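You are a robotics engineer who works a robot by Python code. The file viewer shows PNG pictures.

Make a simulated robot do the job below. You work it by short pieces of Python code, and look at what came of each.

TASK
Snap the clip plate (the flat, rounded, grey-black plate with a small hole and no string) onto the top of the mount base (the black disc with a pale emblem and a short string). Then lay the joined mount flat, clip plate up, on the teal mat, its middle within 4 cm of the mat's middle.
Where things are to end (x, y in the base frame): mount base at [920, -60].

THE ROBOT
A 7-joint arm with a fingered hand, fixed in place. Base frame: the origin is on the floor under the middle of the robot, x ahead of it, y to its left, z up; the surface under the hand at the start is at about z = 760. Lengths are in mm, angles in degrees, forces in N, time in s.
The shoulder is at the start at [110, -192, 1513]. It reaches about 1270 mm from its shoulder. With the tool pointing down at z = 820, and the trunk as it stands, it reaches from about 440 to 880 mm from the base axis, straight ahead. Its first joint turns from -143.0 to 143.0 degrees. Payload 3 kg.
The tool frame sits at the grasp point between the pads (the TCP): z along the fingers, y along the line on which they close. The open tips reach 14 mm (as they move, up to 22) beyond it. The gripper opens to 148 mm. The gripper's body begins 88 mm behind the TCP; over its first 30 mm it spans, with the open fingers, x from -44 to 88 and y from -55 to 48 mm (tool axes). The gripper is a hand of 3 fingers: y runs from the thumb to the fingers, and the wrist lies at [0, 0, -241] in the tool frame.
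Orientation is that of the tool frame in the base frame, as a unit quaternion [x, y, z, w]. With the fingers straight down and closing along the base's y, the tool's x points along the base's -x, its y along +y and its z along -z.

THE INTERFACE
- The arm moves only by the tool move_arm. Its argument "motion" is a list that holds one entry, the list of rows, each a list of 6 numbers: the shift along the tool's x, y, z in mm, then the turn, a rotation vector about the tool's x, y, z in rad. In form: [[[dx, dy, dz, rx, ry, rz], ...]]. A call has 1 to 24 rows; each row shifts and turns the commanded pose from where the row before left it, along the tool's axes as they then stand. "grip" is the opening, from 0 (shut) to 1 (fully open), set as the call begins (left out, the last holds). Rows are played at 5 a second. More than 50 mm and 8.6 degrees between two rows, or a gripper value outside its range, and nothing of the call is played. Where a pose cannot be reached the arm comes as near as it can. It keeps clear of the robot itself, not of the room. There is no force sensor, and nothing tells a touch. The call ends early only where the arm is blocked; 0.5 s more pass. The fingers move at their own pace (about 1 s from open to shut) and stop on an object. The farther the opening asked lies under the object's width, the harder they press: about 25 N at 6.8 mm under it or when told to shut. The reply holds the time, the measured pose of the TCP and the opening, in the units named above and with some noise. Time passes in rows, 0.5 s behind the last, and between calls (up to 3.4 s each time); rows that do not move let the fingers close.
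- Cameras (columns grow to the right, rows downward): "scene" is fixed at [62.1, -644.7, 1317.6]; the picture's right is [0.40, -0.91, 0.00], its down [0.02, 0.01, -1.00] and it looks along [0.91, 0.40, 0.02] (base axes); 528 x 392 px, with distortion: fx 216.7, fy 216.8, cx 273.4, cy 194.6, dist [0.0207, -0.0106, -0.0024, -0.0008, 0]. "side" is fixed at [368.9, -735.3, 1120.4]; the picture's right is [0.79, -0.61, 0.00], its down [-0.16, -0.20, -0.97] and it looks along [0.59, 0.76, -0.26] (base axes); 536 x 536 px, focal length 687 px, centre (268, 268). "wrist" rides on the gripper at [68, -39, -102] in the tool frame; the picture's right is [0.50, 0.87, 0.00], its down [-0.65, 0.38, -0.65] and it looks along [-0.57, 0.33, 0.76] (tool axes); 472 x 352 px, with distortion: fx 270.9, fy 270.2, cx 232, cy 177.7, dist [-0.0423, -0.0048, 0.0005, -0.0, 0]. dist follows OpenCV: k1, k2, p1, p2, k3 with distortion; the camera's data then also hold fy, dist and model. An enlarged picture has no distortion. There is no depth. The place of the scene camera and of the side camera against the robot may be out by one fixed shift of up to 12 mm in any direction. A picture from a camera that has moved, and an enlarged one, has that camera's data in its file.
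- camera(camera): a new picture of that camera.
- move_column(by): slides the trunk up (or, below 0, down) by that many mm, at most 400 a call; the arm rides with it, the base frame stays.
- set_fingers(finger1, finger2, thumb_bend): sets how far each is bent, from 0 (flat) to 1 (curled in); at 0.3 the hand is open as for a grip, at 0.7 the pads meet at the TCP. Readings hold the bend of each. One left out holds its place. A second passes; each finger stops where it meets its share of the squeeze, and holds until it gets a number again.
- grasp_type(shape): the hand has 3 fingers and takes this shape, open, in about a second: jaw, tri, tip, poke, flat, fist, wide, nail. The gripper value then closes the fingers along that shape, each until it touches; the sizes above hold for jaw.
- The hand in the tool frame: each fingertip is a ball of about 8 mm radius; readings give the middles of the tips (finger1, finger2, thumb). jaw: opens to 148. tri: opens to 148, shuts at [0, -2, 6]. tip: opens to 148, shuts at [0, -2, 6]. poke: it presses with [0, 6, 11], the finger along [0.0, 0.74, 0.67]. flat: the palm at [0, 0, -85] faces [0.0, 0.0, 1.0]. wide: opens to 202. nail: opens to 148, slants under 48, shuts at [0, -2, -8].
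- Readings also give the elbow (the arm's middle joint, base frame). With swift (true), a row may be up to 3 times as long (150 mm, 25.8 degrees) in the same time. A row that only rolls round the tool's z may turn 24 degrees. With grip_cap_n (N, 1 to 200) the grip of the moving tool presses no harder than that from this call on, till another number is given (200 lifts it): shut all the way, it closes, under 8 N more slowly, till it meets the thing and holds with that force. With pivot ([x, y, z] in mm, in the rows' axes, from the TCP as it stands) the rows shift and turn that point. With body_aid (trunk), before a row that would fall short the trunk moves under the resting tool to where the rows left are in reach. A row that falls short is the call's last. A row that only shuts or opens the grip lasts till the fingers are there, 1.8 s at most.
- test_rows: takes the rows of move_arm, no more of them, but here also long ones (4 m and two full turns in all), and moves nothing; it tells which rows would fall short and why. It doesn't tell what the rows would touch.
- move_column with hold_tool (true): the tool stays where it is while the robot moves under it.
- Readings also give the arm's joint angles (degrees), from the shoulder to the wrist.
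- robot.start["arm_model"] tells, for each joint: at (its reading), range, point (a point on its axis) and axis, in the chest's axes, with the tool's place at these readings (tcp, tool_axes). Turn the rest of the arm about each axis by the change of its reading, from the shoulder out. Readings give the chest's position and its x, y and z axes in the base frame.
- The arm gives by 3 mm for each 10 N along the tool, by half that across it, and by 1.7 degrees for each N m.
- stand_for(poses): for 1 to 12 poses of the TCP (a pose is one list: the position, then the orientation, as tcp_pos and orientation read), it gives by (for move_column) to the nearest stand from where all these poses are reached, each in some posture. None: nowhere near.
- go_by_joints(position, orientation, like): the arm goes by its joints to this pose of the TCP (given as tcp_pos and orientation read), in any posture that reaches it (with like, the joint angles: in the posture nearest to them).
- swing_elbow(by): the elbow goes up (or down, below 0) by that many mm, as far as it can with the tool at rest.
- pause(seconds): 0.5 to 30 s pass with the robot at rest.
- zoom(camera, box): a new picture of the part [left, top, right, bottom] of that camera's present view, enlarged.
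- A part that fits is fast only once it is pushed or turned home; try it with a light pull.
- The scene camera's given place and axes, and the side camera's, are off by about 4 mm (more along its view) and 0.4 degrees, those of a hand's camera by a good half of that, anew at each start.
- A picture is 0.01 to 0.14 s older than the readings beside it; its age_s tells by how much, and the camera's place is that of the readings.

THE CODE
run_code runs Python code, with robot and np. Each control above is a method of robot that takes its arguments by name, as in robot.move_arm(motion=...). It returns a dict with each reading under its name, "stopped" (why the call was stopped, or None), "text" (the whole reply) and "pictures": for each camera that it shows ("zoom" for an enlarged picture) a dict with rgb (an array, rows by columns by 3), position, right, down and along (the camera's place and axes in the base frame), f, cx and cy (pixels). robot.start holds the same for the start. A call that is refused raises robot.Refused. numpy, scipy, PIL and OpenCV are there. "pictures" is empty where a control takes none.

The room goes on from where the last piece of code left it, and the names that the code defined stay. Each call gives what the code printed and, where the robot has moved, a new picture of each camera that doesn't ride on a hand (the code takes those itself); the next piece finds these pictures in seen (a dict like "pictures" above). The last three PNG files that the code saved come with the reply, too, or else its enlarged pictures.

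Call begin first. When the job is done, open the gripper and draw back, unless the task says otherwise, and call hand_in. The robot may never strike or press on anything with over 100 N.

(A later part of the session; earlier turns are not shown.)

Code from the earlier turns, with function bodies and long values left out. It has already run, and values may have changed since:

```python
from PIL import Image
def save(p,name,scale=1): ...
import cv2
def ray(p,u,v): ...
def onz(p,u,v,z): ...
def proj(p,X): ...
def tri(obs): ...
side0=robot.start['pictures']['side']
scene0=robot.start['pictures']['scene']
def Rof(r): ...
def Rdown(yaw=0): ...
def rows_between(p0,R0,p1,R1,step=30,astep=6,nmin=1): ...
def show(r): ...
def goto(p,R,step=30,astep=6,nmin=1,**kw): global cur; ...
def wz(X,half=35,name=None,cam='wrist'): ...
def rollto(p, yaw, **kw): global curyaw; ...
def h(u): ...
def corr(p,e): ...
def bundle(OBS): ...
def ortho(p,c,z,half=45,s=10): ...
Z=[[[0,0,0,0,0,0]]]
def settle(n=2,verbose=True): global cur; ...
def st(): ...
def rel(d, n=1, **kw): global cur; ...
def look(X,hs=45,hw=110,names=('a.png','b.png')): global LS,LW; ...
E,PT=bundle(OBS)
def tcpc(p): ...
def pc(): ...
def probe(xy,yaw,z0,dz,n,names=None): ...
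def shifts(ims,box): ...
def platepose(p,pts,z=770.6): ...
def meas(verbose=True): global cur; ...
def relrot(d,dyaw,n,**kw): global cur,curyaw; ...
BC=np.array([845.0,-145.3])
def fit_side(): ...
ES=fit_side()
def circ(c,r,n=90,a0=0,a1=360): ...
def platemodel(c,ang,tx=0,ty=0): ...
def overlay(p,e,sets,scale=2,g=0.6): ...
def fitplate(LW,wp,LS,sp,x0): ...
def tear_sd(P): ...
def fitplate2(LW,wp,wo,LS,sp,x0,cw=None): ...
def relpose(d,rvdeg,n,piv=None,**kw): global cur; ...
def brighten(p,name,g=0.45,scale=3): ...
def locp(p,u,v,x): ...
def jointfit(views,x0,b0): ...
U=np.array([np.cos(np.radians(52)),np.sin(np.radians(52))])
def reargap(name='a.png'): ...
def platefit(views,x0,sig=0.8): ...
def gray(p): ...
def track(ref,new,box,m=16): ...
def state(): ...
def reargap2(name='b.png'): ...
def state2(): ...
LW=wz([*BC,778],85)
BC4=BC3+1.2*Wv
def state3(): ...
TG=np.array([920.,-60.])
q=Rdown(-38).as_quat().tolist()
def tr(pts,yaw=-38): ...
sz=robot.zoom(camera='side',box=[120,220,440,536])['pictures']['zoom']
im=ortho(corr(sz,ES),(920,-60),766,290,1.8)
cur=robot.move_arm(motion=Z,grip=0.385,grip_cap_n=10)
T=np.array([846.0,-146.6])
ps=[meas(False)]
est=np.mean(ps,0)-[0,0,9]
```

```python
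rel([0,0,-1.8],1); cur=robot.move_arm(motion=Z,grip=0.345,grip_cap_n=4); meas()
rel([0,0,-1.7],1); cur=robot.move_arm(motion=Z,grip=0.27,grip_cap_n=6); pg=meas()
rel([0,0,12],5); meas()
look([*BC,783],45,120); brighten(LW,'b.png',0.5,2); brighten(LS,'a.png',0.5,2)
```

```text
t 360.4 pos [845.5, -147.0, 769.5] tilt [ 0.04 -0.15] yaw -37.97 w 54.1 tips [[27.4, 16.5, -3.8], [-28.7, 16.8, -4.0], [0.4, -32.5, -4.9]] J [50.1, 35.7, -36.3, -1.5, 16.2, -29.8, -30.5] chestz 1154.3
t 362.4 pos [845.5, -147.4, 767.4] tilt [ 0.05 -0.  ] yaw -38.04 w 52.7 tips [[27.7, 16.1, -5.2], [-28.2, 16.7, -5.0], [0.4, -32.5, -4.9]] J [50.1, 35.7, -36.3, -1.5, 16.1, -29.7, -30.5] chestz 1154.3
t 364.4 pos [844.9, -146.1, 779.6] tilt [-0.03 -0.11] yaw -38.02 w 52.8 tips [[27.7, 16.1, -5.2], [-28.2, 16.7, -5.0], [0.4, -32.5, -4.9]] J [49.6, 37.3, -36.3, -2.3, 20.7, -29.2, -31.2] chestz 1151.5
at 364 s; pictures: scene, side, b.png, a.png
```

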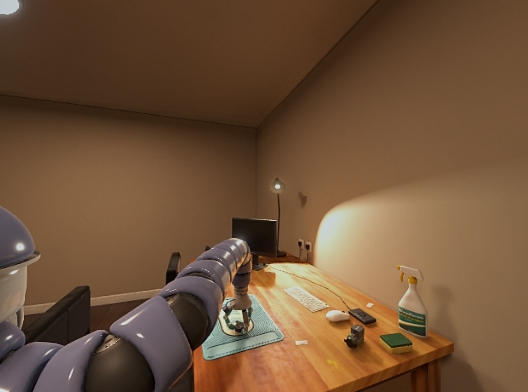

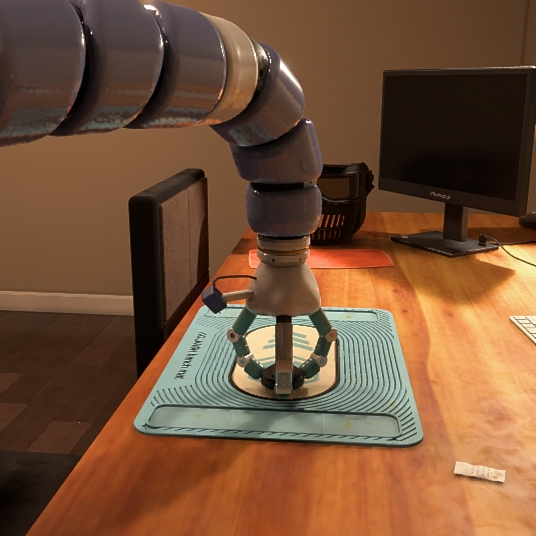

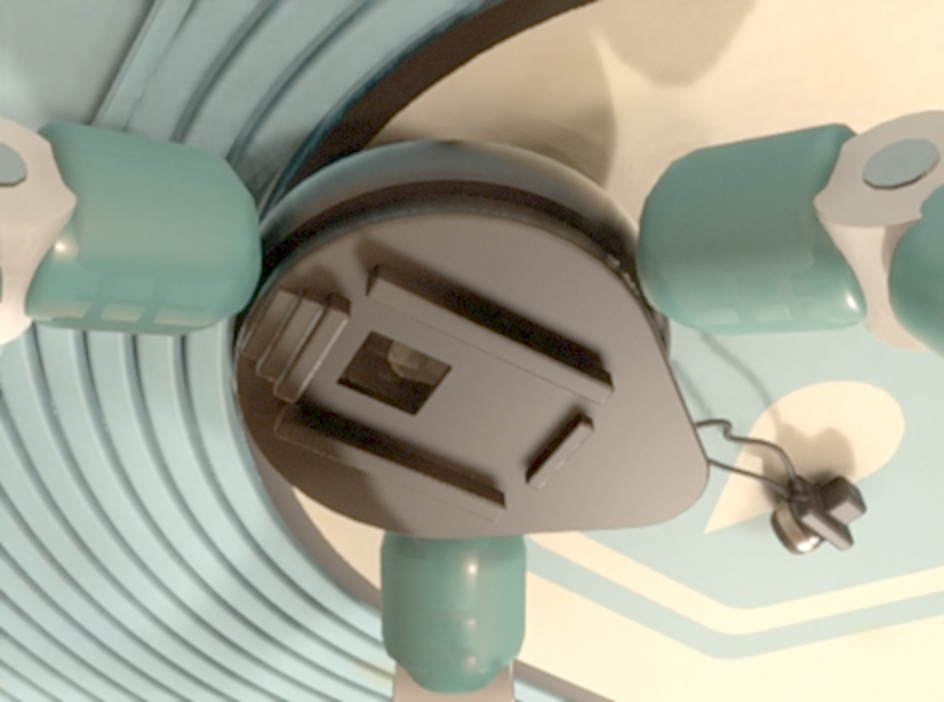

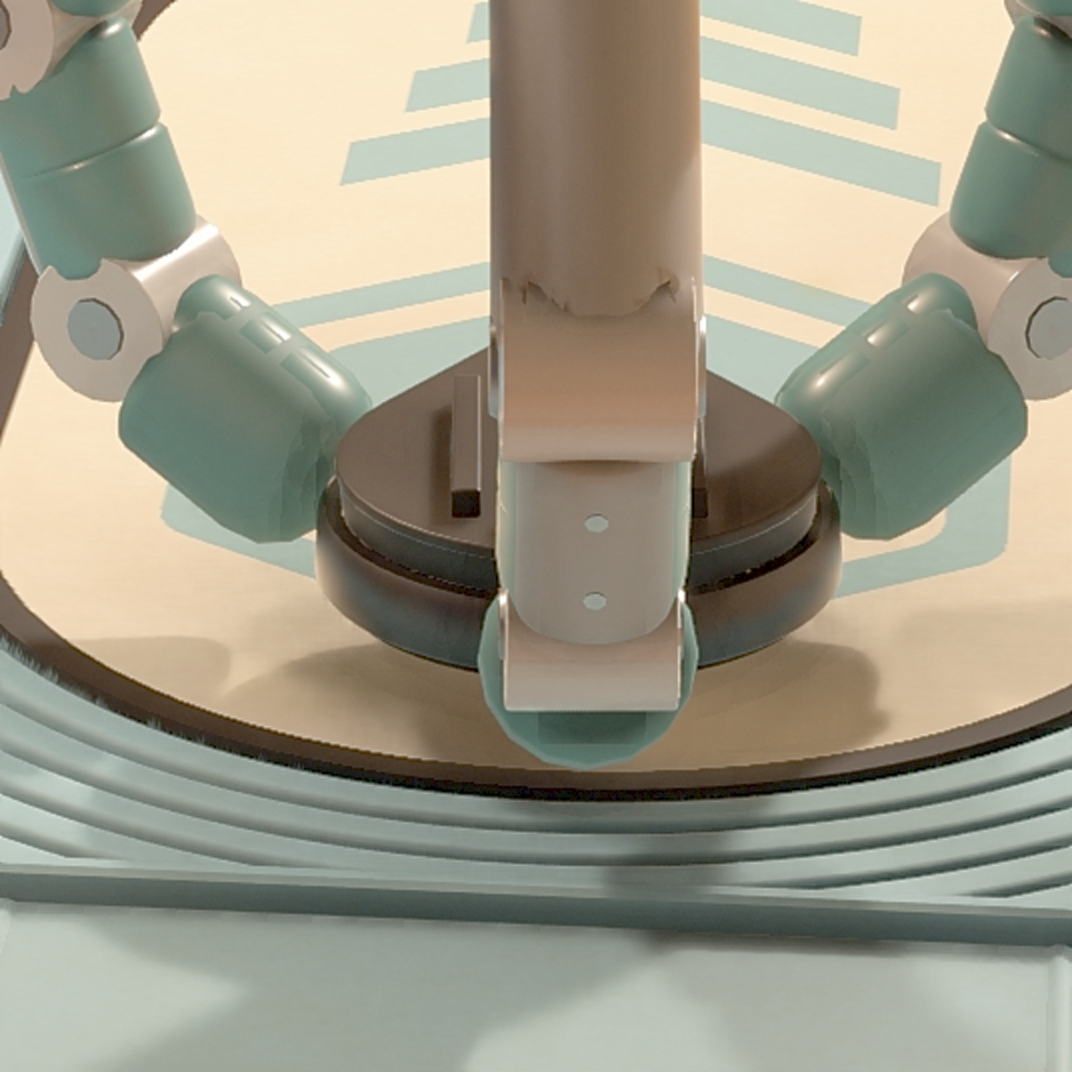

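```python
t_=tr([[*(T+40*U),832],[*(TG+30*U),832],[*(TG+30*U),815],[*TG,768]]); print(t_)
if t_.startswith('every'):
    goto([*(T+40*U),832],Rdown(-38),step=8); meas()
    look([*(T+50*U),805],60,150); brighten(LS,'c.png',0.6,2)
    goto([*(TG+30*U),832],Rdown(-38),step=8); robot.pause(seconds=1); p=meas()
    look([*(TG+45*U),805],60,150); brighten(LW,'b.png',0.6,2); brighten(LS,'a.png',0.6,2)
```

```text
every row is in reach
fingertips at the last pose, as now bent (base frame): [[909.0, -31.0, 773.0], [953.0, -65.0, 773.0], [901.0, -87.0, 773.0]]
t 366.8 pos [870.9, -115.1, 832.1] rv_err [ -0.1   0.1 -38.1] w 52.8 J [40.3, 35.9, -30.8, -0.2, 15.5, -32.5, -29.8] stopped None chest [3.3, -1.6, 1155.8]
t 367.7 pos [872.1, -114.5, 833.0] tilt [-0.03 -0.1 ] yaw -38.01 w 52.8 tips [[27.7, 16.1, -5.2], [-28.2, 16.7, -5.0], [-0.1, -33.0, -5.6]] J [40.2, 35.9, -30.8, -0.2, 15.5, -32.5, -29.8] chestz 1155.8
t 371.9 pos [935.7, -35.8, 829.6] rv_err [  0.   -0.5 -37.9] w 52.7 J [6.1, 33.1, -11.5, 0.4, 3.3, -33.3, -34.8] stopped None chest [1.9, -1.1, 1165.9]
t 373.8 pos [935.3, -35.3, 830.4] tilt [ 0.39 -0.17] yaw -37.89 w 52.7 tips [[27.7, 16.1, -5.2], [-28.2, 16.7, -5.0], [0.2, -32.9, -4.2]] J [6.2, 33.2, -11.6, 0.4, 3.4, -33.3, -34.7] chestz 1165.9
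at 374 s; pictures: scene, side, c.png, b.png, a.png
```

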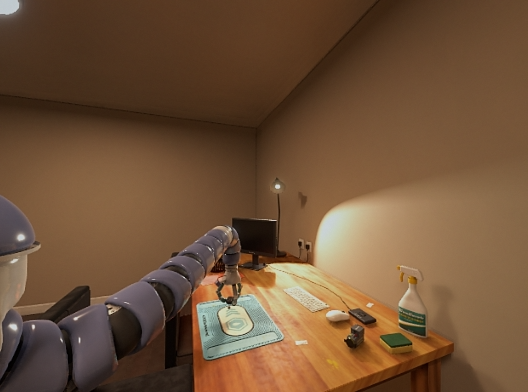

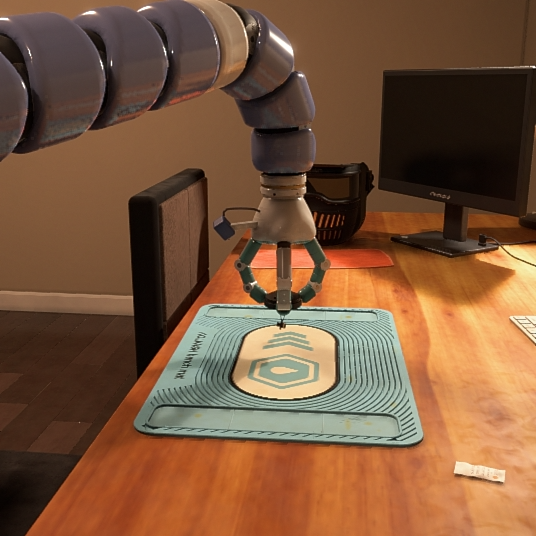

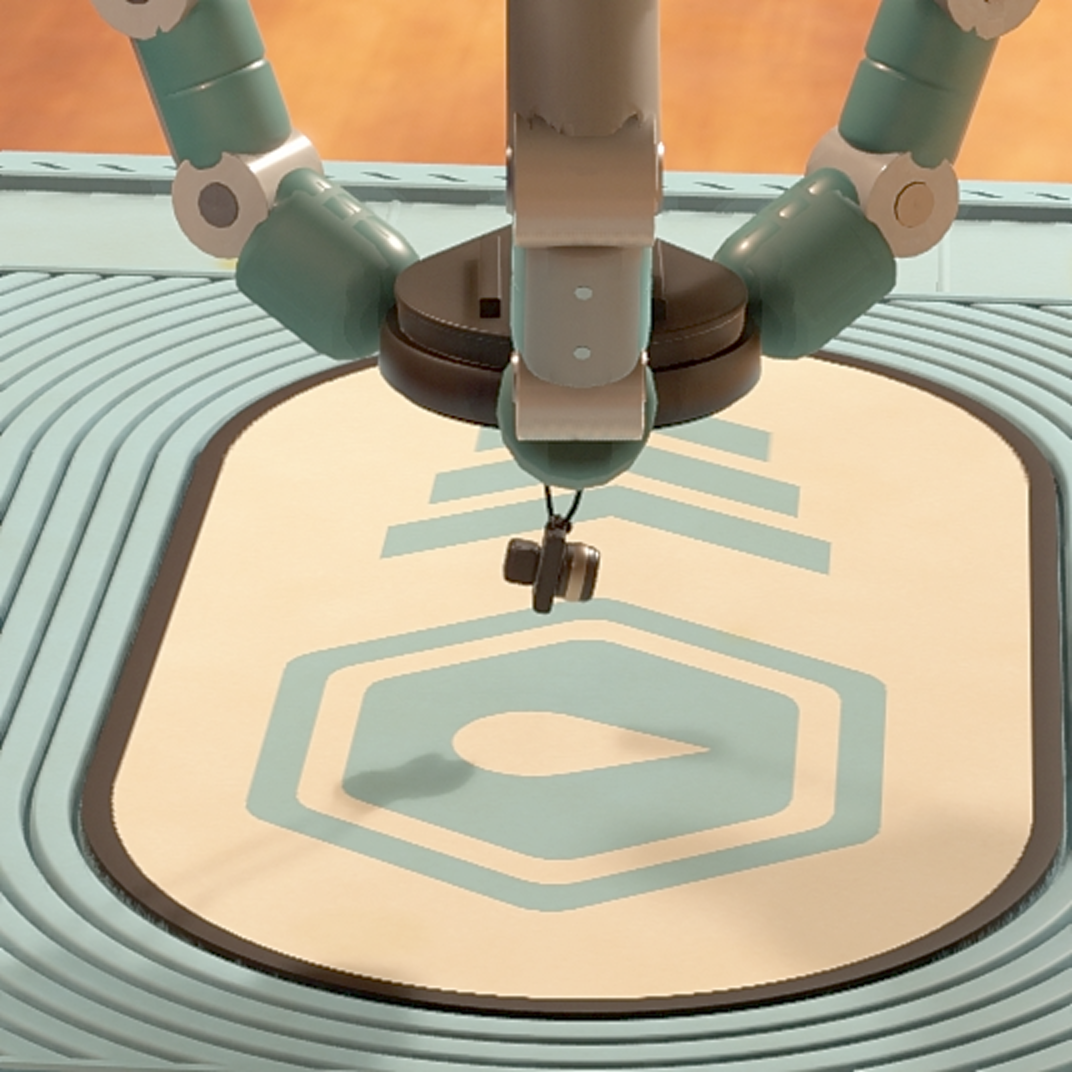

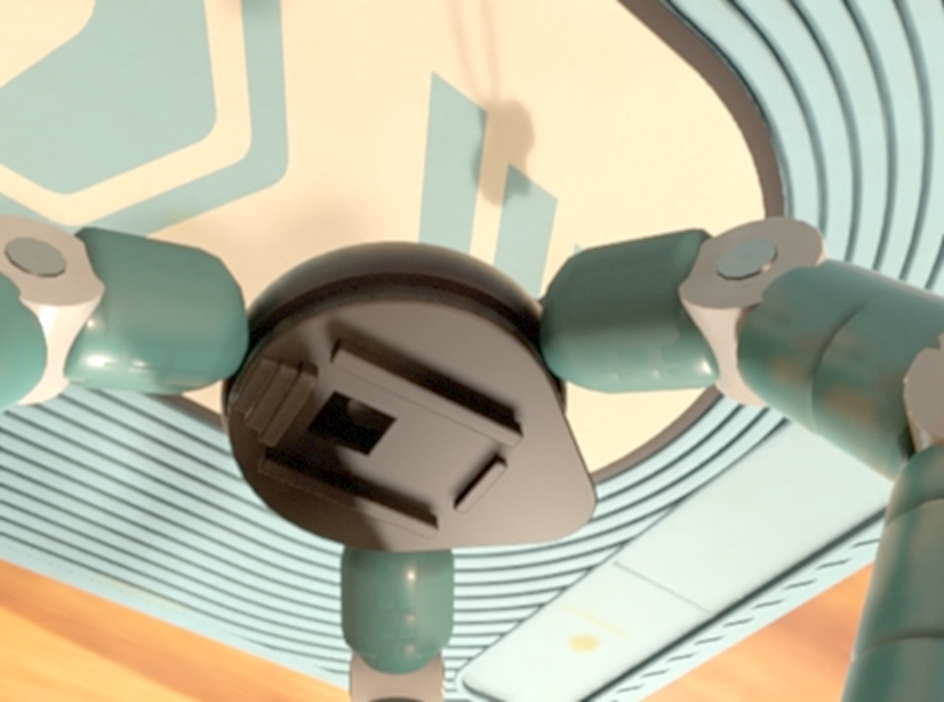

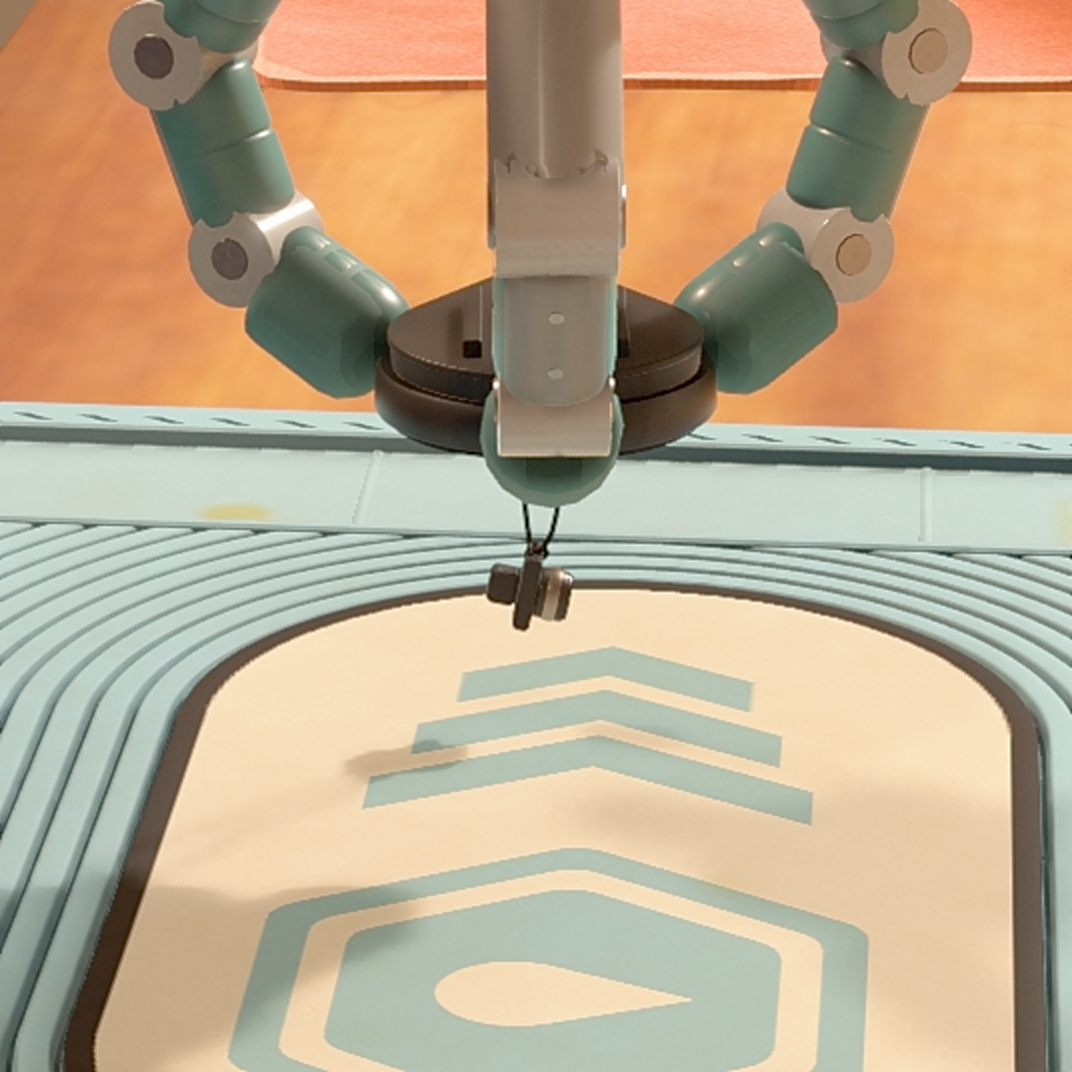

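```python
TG2=np.array([919.5,-61.5])
goto([*(TG2+30*U),808],Rdown(-38),step=5); meas(False)
goto([*(TG2+12*U),796],Rdown(-38),step=4); meas(False)
goto([*TG2,778],Rdown(-38),step=4); p=meas()
rel([*(TG2-p[:2]),771-p[2]],4); p=meas()
look([*TG2,775],45,130); brighten(LW,'b.png',0.55,2); brighten(LS,'a.png',0.55,2)
```

```text
t 375.4 pos [941.2, -39.2, 808.5] rv_err [  0.4   0.  -37.9] w 53.1 J [2.7, 32.4, -9.0, 0.6, 2.4, -32.9, -36.6] stopped None chest [1.8, -1.1, 1165.9]
t 377.4 pos [925.6, -52.3, 794.6] rv_err [  0.    0.5 -37.9] w 53.1 J [12.3, 33.5, -15.1, -1.5, 5.4, -31.2, -34.2] stopped None chest [1.8, -1.3, 1165.9]
t 379.5 pos [920.9, -61.1, 780.8] rv_err [ -0.2   0.2 -37.9] w 53.1 J [14.9, 34.1, -16.8, -2.8, 6.5, -29.7, -34.0] stopped None chest [1.8, -1.3, 1165.9]
t 380.0 pos [920.1, -61.1, 780.2] tilt [-0.24 -0.16] yaw -37.91 w 53.1 tips [[27.6, 15.4, -4.0], [-28.2, 16.5, -4.3], [-0.3, -32.0, -5.2]] J [14.9, 34.0, -16.8, -2.8, 6.4, -29.7, -34.0] chestz 1165.9
t 381.6 pos [918.4, -61.2, 771.0] tilt [-0.3  -0.22] yaw -37.9 w 53.1 tips [[27.6, 15.4, -4.0], [-28.2, 16.5, -4.3], [-0.3, -32.0, -5.2]] J [15.2, 34.0, -17.1, -3.1, 6.4, -29.3, -34.0] chestz 1165.9
at 382 s; pictures: scene, side, b.png, a.png
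```

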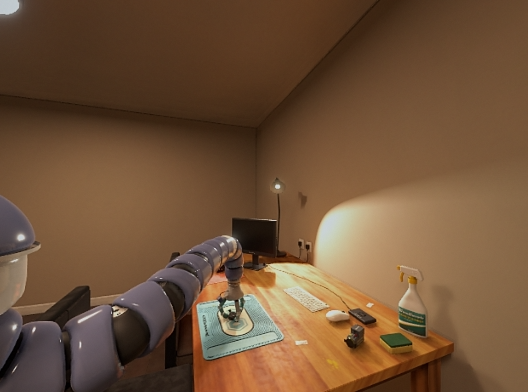

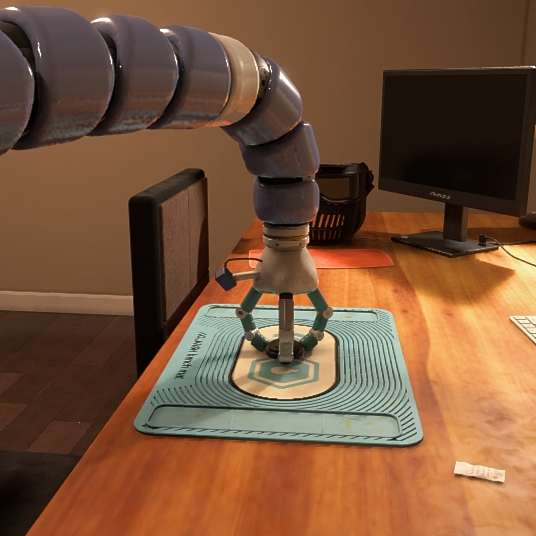

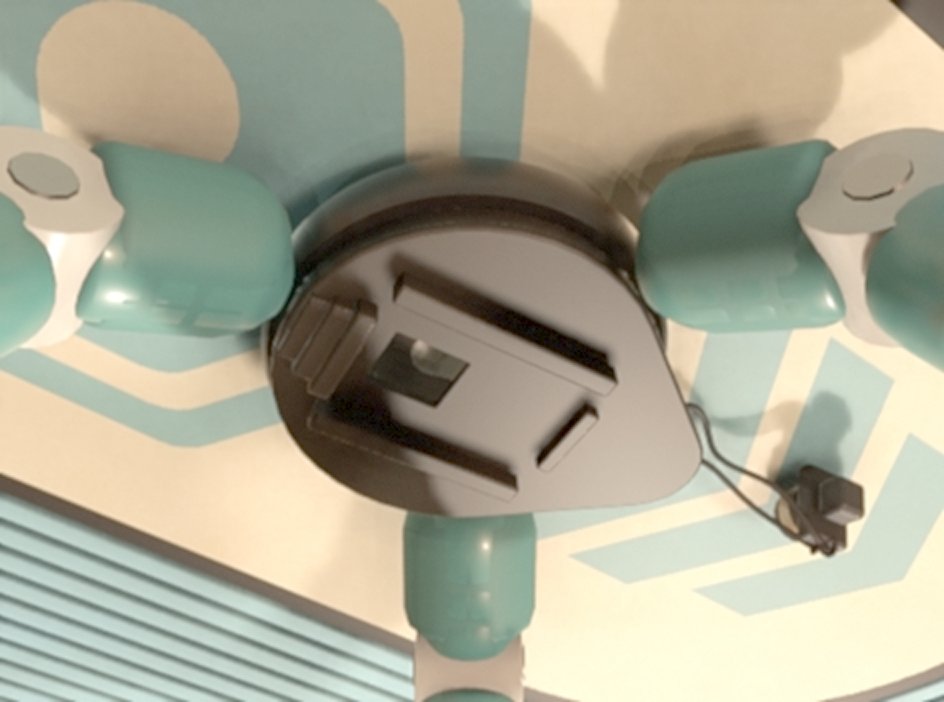

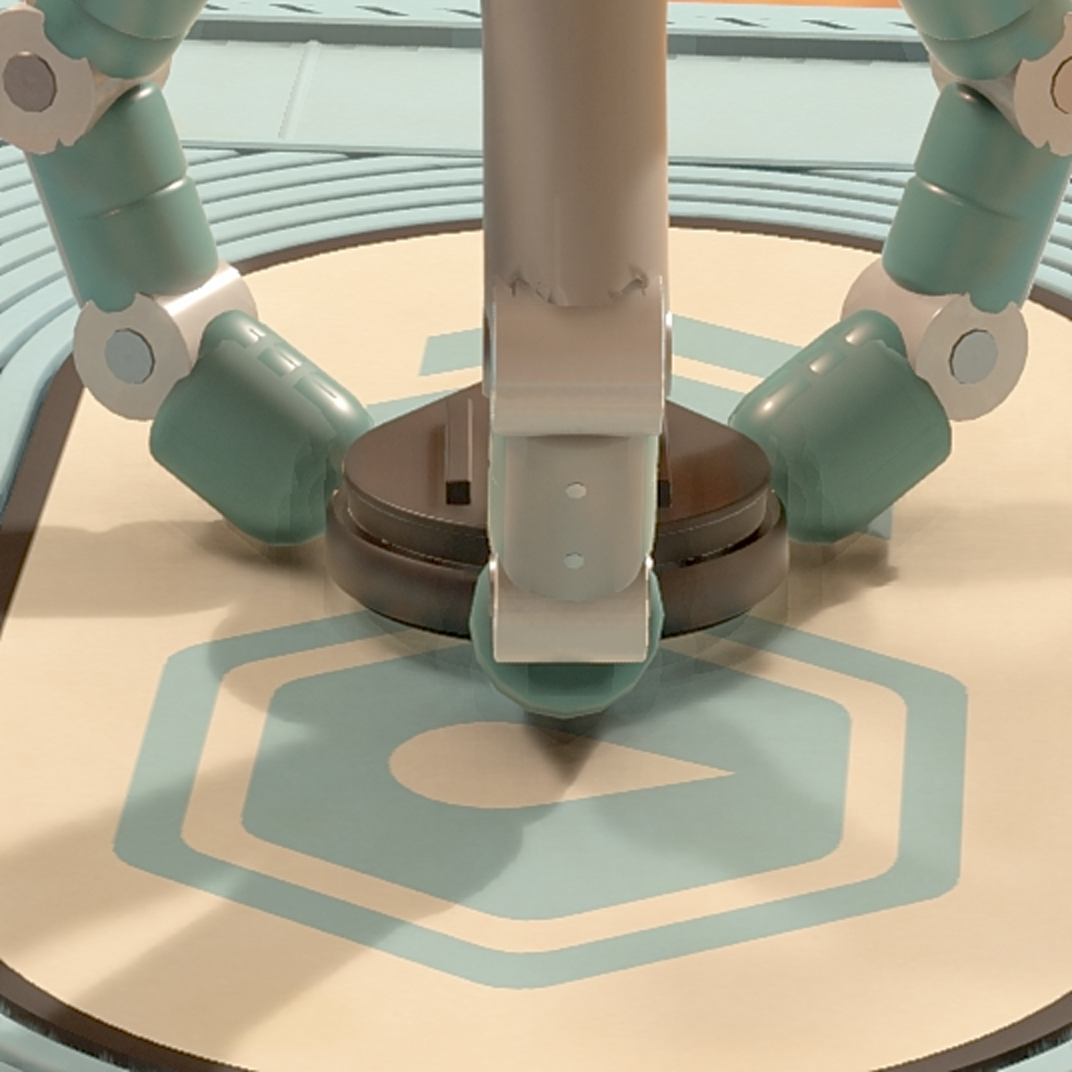

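```python
rel([0,0,-3],3); meas()
cur=robot.move_arm(motion=Z,grip=0.385); meas()
rel([0,0,6],3); rel([0,0,36],6); cur=robot.move_arm(motion=Z,grip=0.9); meas()
goto([*TG2,818],Rdown(-68),step=10); curyaw=-68; meas()
F1=wz([*TG2,778],100); FS=wz([*TG2,778],40,None,'side')
brighten(F1,'b.png',0.55,2); brighten(FS,'a.png',0.55,2)
```

```text
t 382.9 pos [918.9, -62.2, 768.1] tilt [-0.27 -0.21] yaw -37.91 w 52.5 tips [[28.0, 15.9, -5.2], [-28.2, 16.7, -4.8], [0.1, -33.1, -5.1]] J [15.2, 33.9, -17.0, -3.1, 6.3, -29.2, -34.0] chestz 1165.9
t 384.7 pos [918.9, -61.8, 770.4] tilt [-0.07 -0.11] yaw -38.03 w 56.5 tips [[28.6, 16.3, -2.1], [-28.7, 16.3, -2.1], [-0.9, -35.1, -3.0]] J [15.2, 33.9, -17.0, -3.0, 6.3, -29.3, -34.0] chestz 1165.8
t 389.4 pos [919.5, -62.5, 809.4] tilt [ 0.02 -0.17] yaw -38.05 w 133.0 tips [[65.2, 36.8, 6.0], [-65.3, 36.8, 6.1], [-0.2, -75.0, 6.0]] J [18.1, 34.6, -18.6, -1.1, 8.0, -32.1, -32.8] chestz 1143.6
t 391.0 pos [918.9, -61.1, 816.9] rv_err [ -0.1   0.  -68. ] w 133.0 J [12.8, 37.3, -15.7, -5.2, 11.0, -29.3, -5.7] stopped None chest [2.7, -1.8, 1143.6]
t 391.5 pos [918.0, -60.2, 817.1] tilt [-0.13 -0.31] yaw -67.84 w 133.0 tips [[65.2, 36.8, 6.0], [-65.3, 36.8, 6.1], [-0.2, -75.0, 6.0]] J [16.0, 36.2, -17.6, -3.2, 10.2, -30.8, -4.0] chestz 1143.6
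at 392 s; pictures: scene, side, b.png, a.png
```

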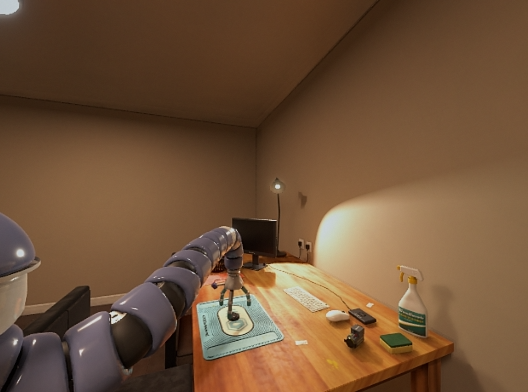

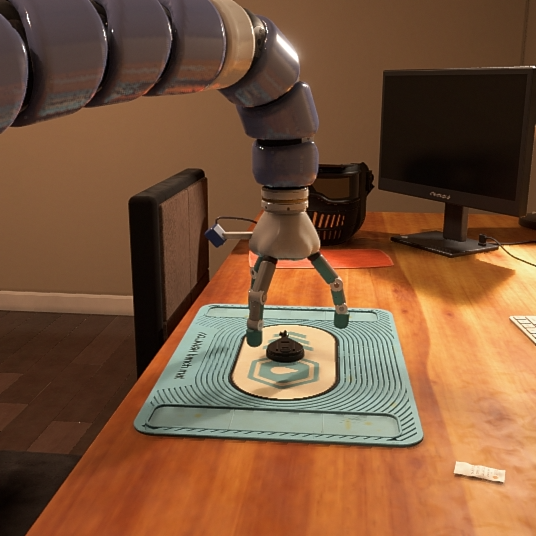

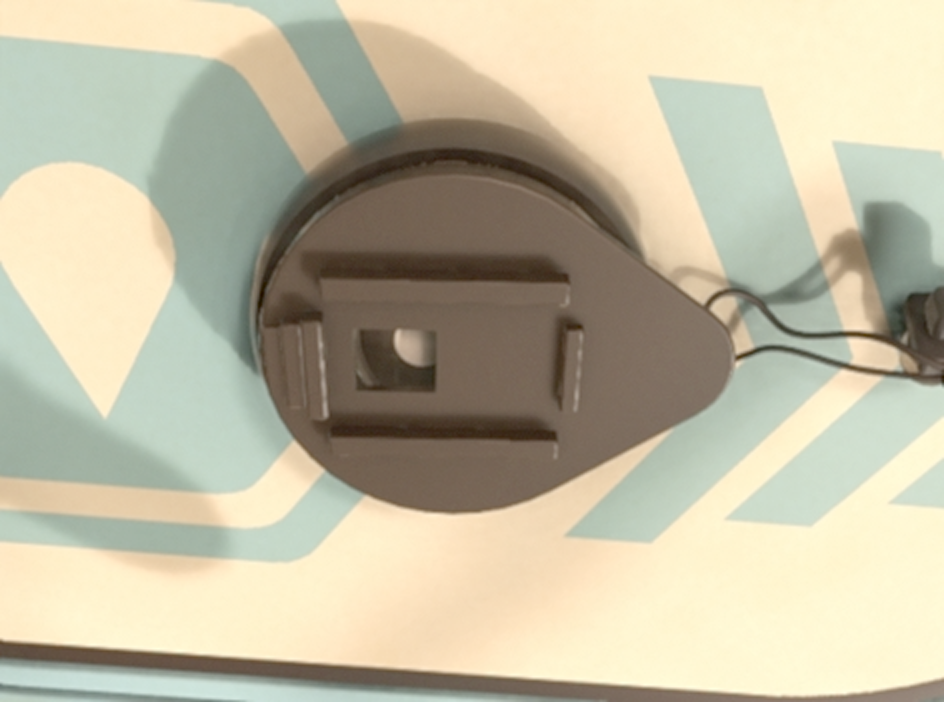

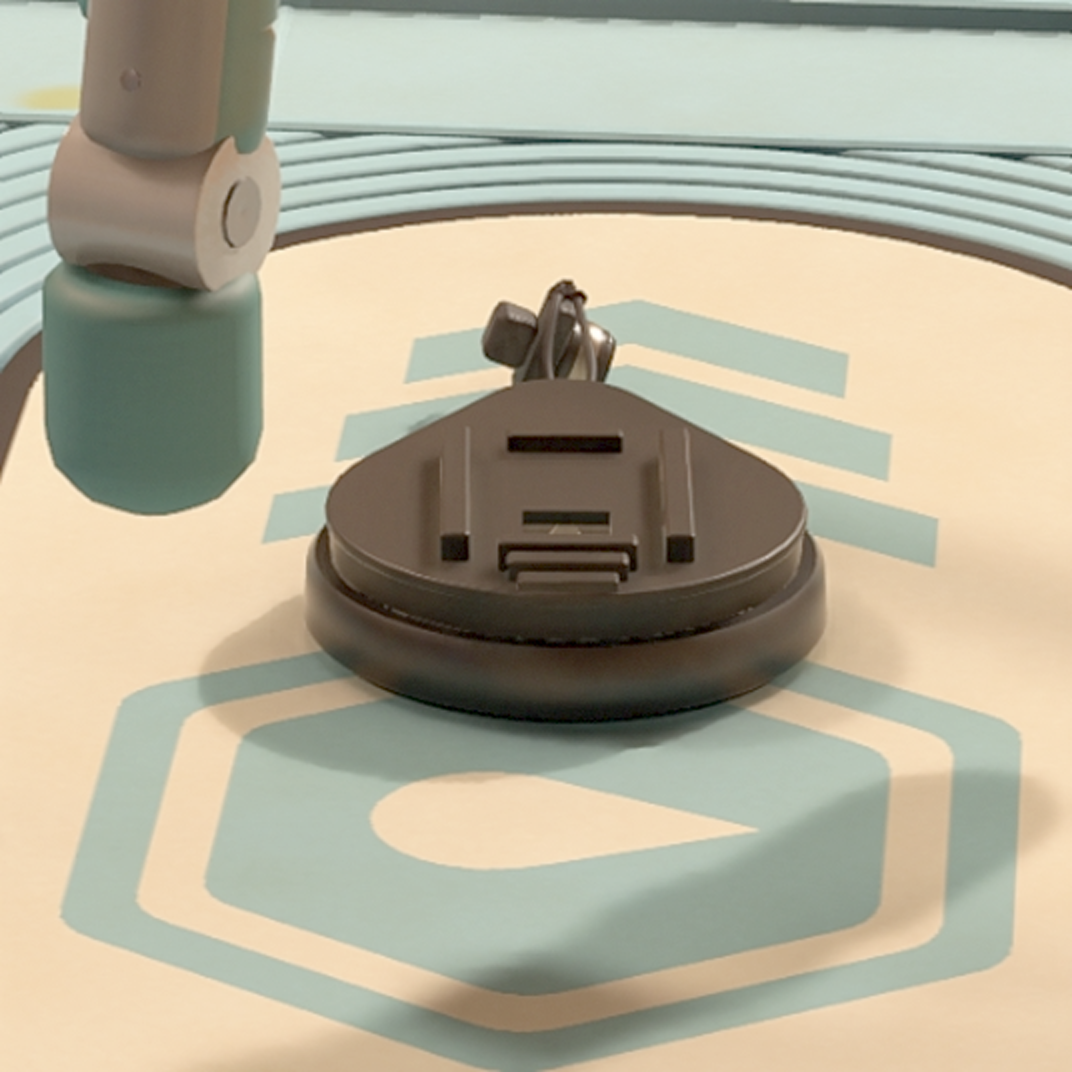

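```python
V=[(F1,E,dict(B=(437,330),A=(358,390),D=(437,391)),[],[])]
V=[(F1,E,dict(B=(356,329),A=(358,390),D=(437,391),C=(437,330)),[(258,330),(280,258),(340,200),(440,174),(540,193),(640,262),(715,320),(735,358),(715,402),(600,461),(460,512),(360,494),(285,427)],[]),
(FS,ES,{},[(326,505),(360,463),(440,420),(560,379),(690,423),(770,467),(808,513),(770,560),(680,584),(450,581),(360,550)],[])]
xf=platefit(V,[919,-61,780,52,0,0]); print('distance from (920,-60):',np.linalg.norm(xf[:2]-TG).round(1))
cur=robot.move_column(by=200); show(cur)
cur=robot.move_arm(motion=Z,grip=1.0); cur=robot.pause(seconds=3); show(cur)
FS2=wz([*TG2,778],40,None,'side'); print('still:',track(FS,FS2,(200,200,380,340)))
a=robot.camera(camera='side')['pictures']['side']; b=robot.camera(camera='scene')['pictures']['scene']
Image.fromarray(np.hstack([side0['rgb'],a['rgb']]).astype(np.uint8)).save('a.png')
Image.fromarray(np.hstack([np.asarray(scene0['rgb'])[200:,160:470],np.asarray(b['rgb'])[200:,160:470]]).astype(np.uint8)).resize((1550,480),Image.LANCZOS).save('b.png')
brighten(FS2,'c.png',0.6,2)
```

```text
[918.71 -62.32 780.13  50.76   0.26   0.67   0.46  -0.22   0.4   -0.
   0.    -0.  ] 0.23
distance from (920,-60): 2.7
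t 394.3 pos [918.7, -60.7, 1015.5] rv_err [ -0.4   0.1 -67.8] w 133.0 J [18.2, 34.1, -18.6, 0.0, 7.2, -33.2, -2.4] stopped None chest [3.4, -1.1, 1342.8]
t 398.1 pos [918.4, -61.5, 1017.4] rv_err [ -0.4   0.1 -67.8] w 147.2 J [18.3, 34.1, -18.7, 0.0, 7.3, -33.3, -2.4] stopped None chest [3.5, -1.1, 1342.5]
still: (0.0, 0.0, 1.0)
at 398 s; pictures: scene, side, a.png, b.png, c.png
```

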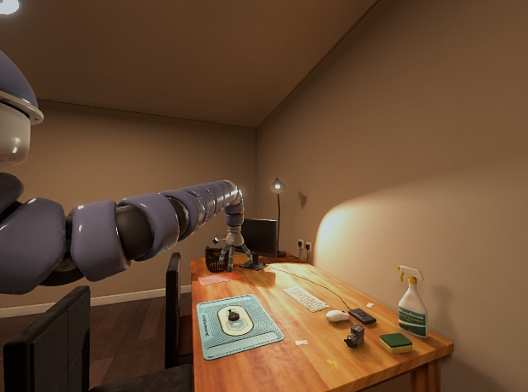

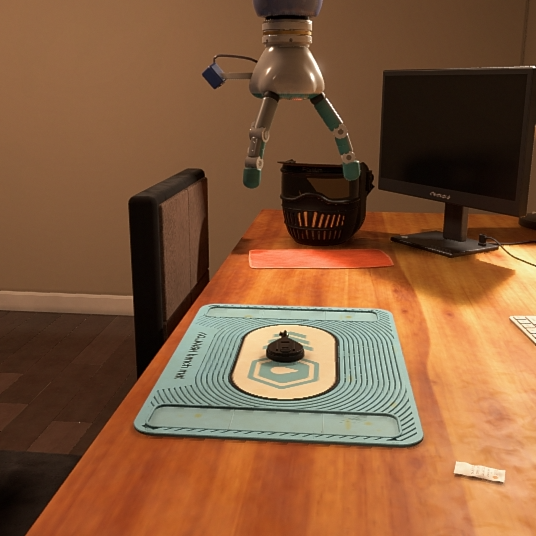

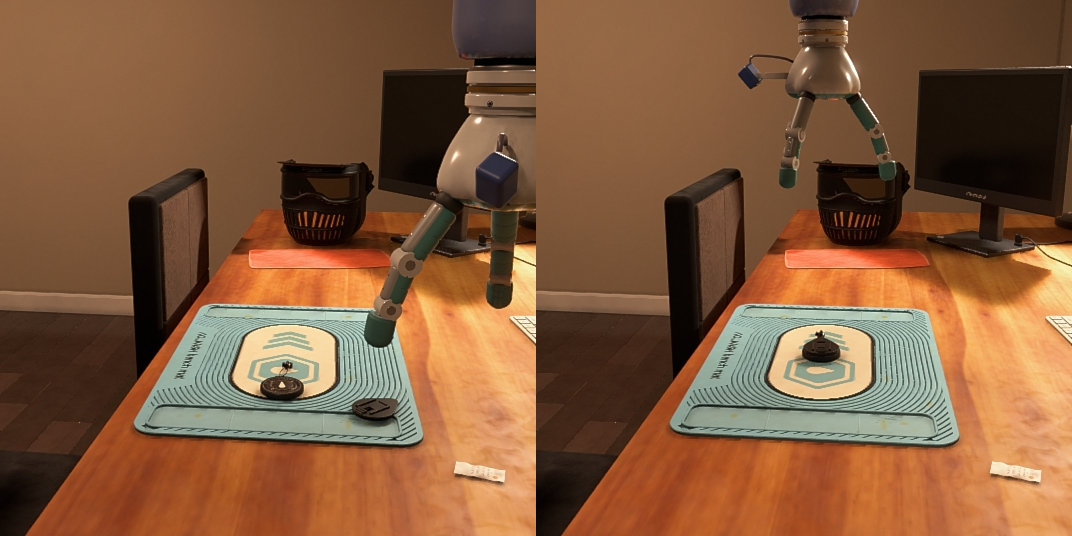

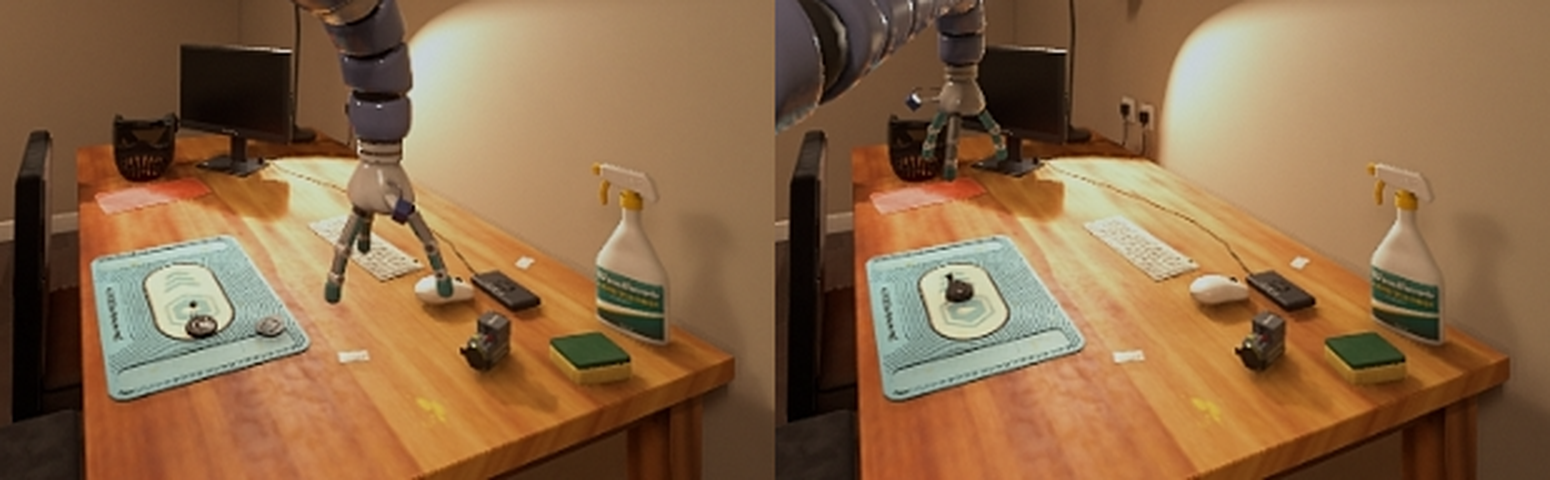

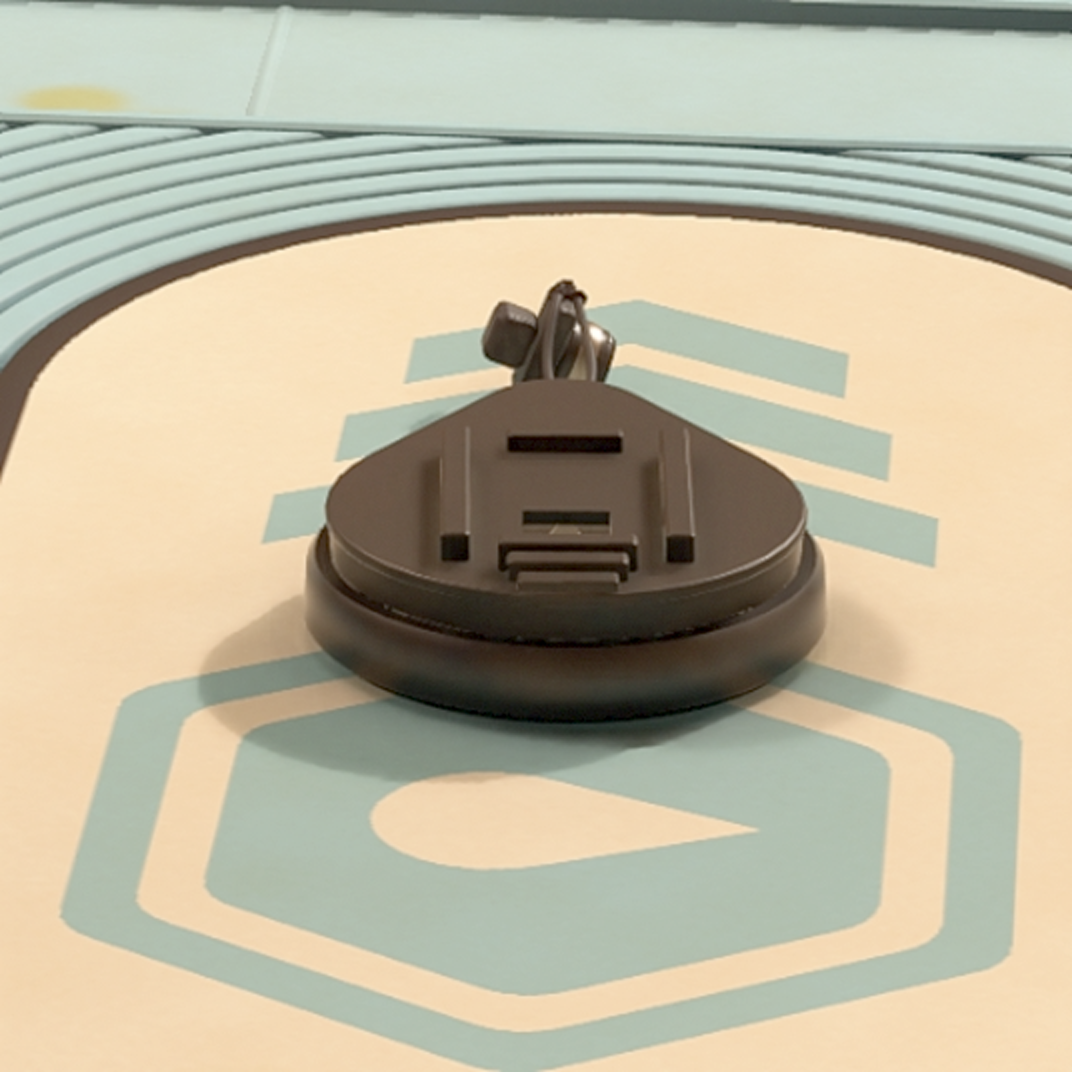

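Request:
hand_in()

```text
Handed in.
```

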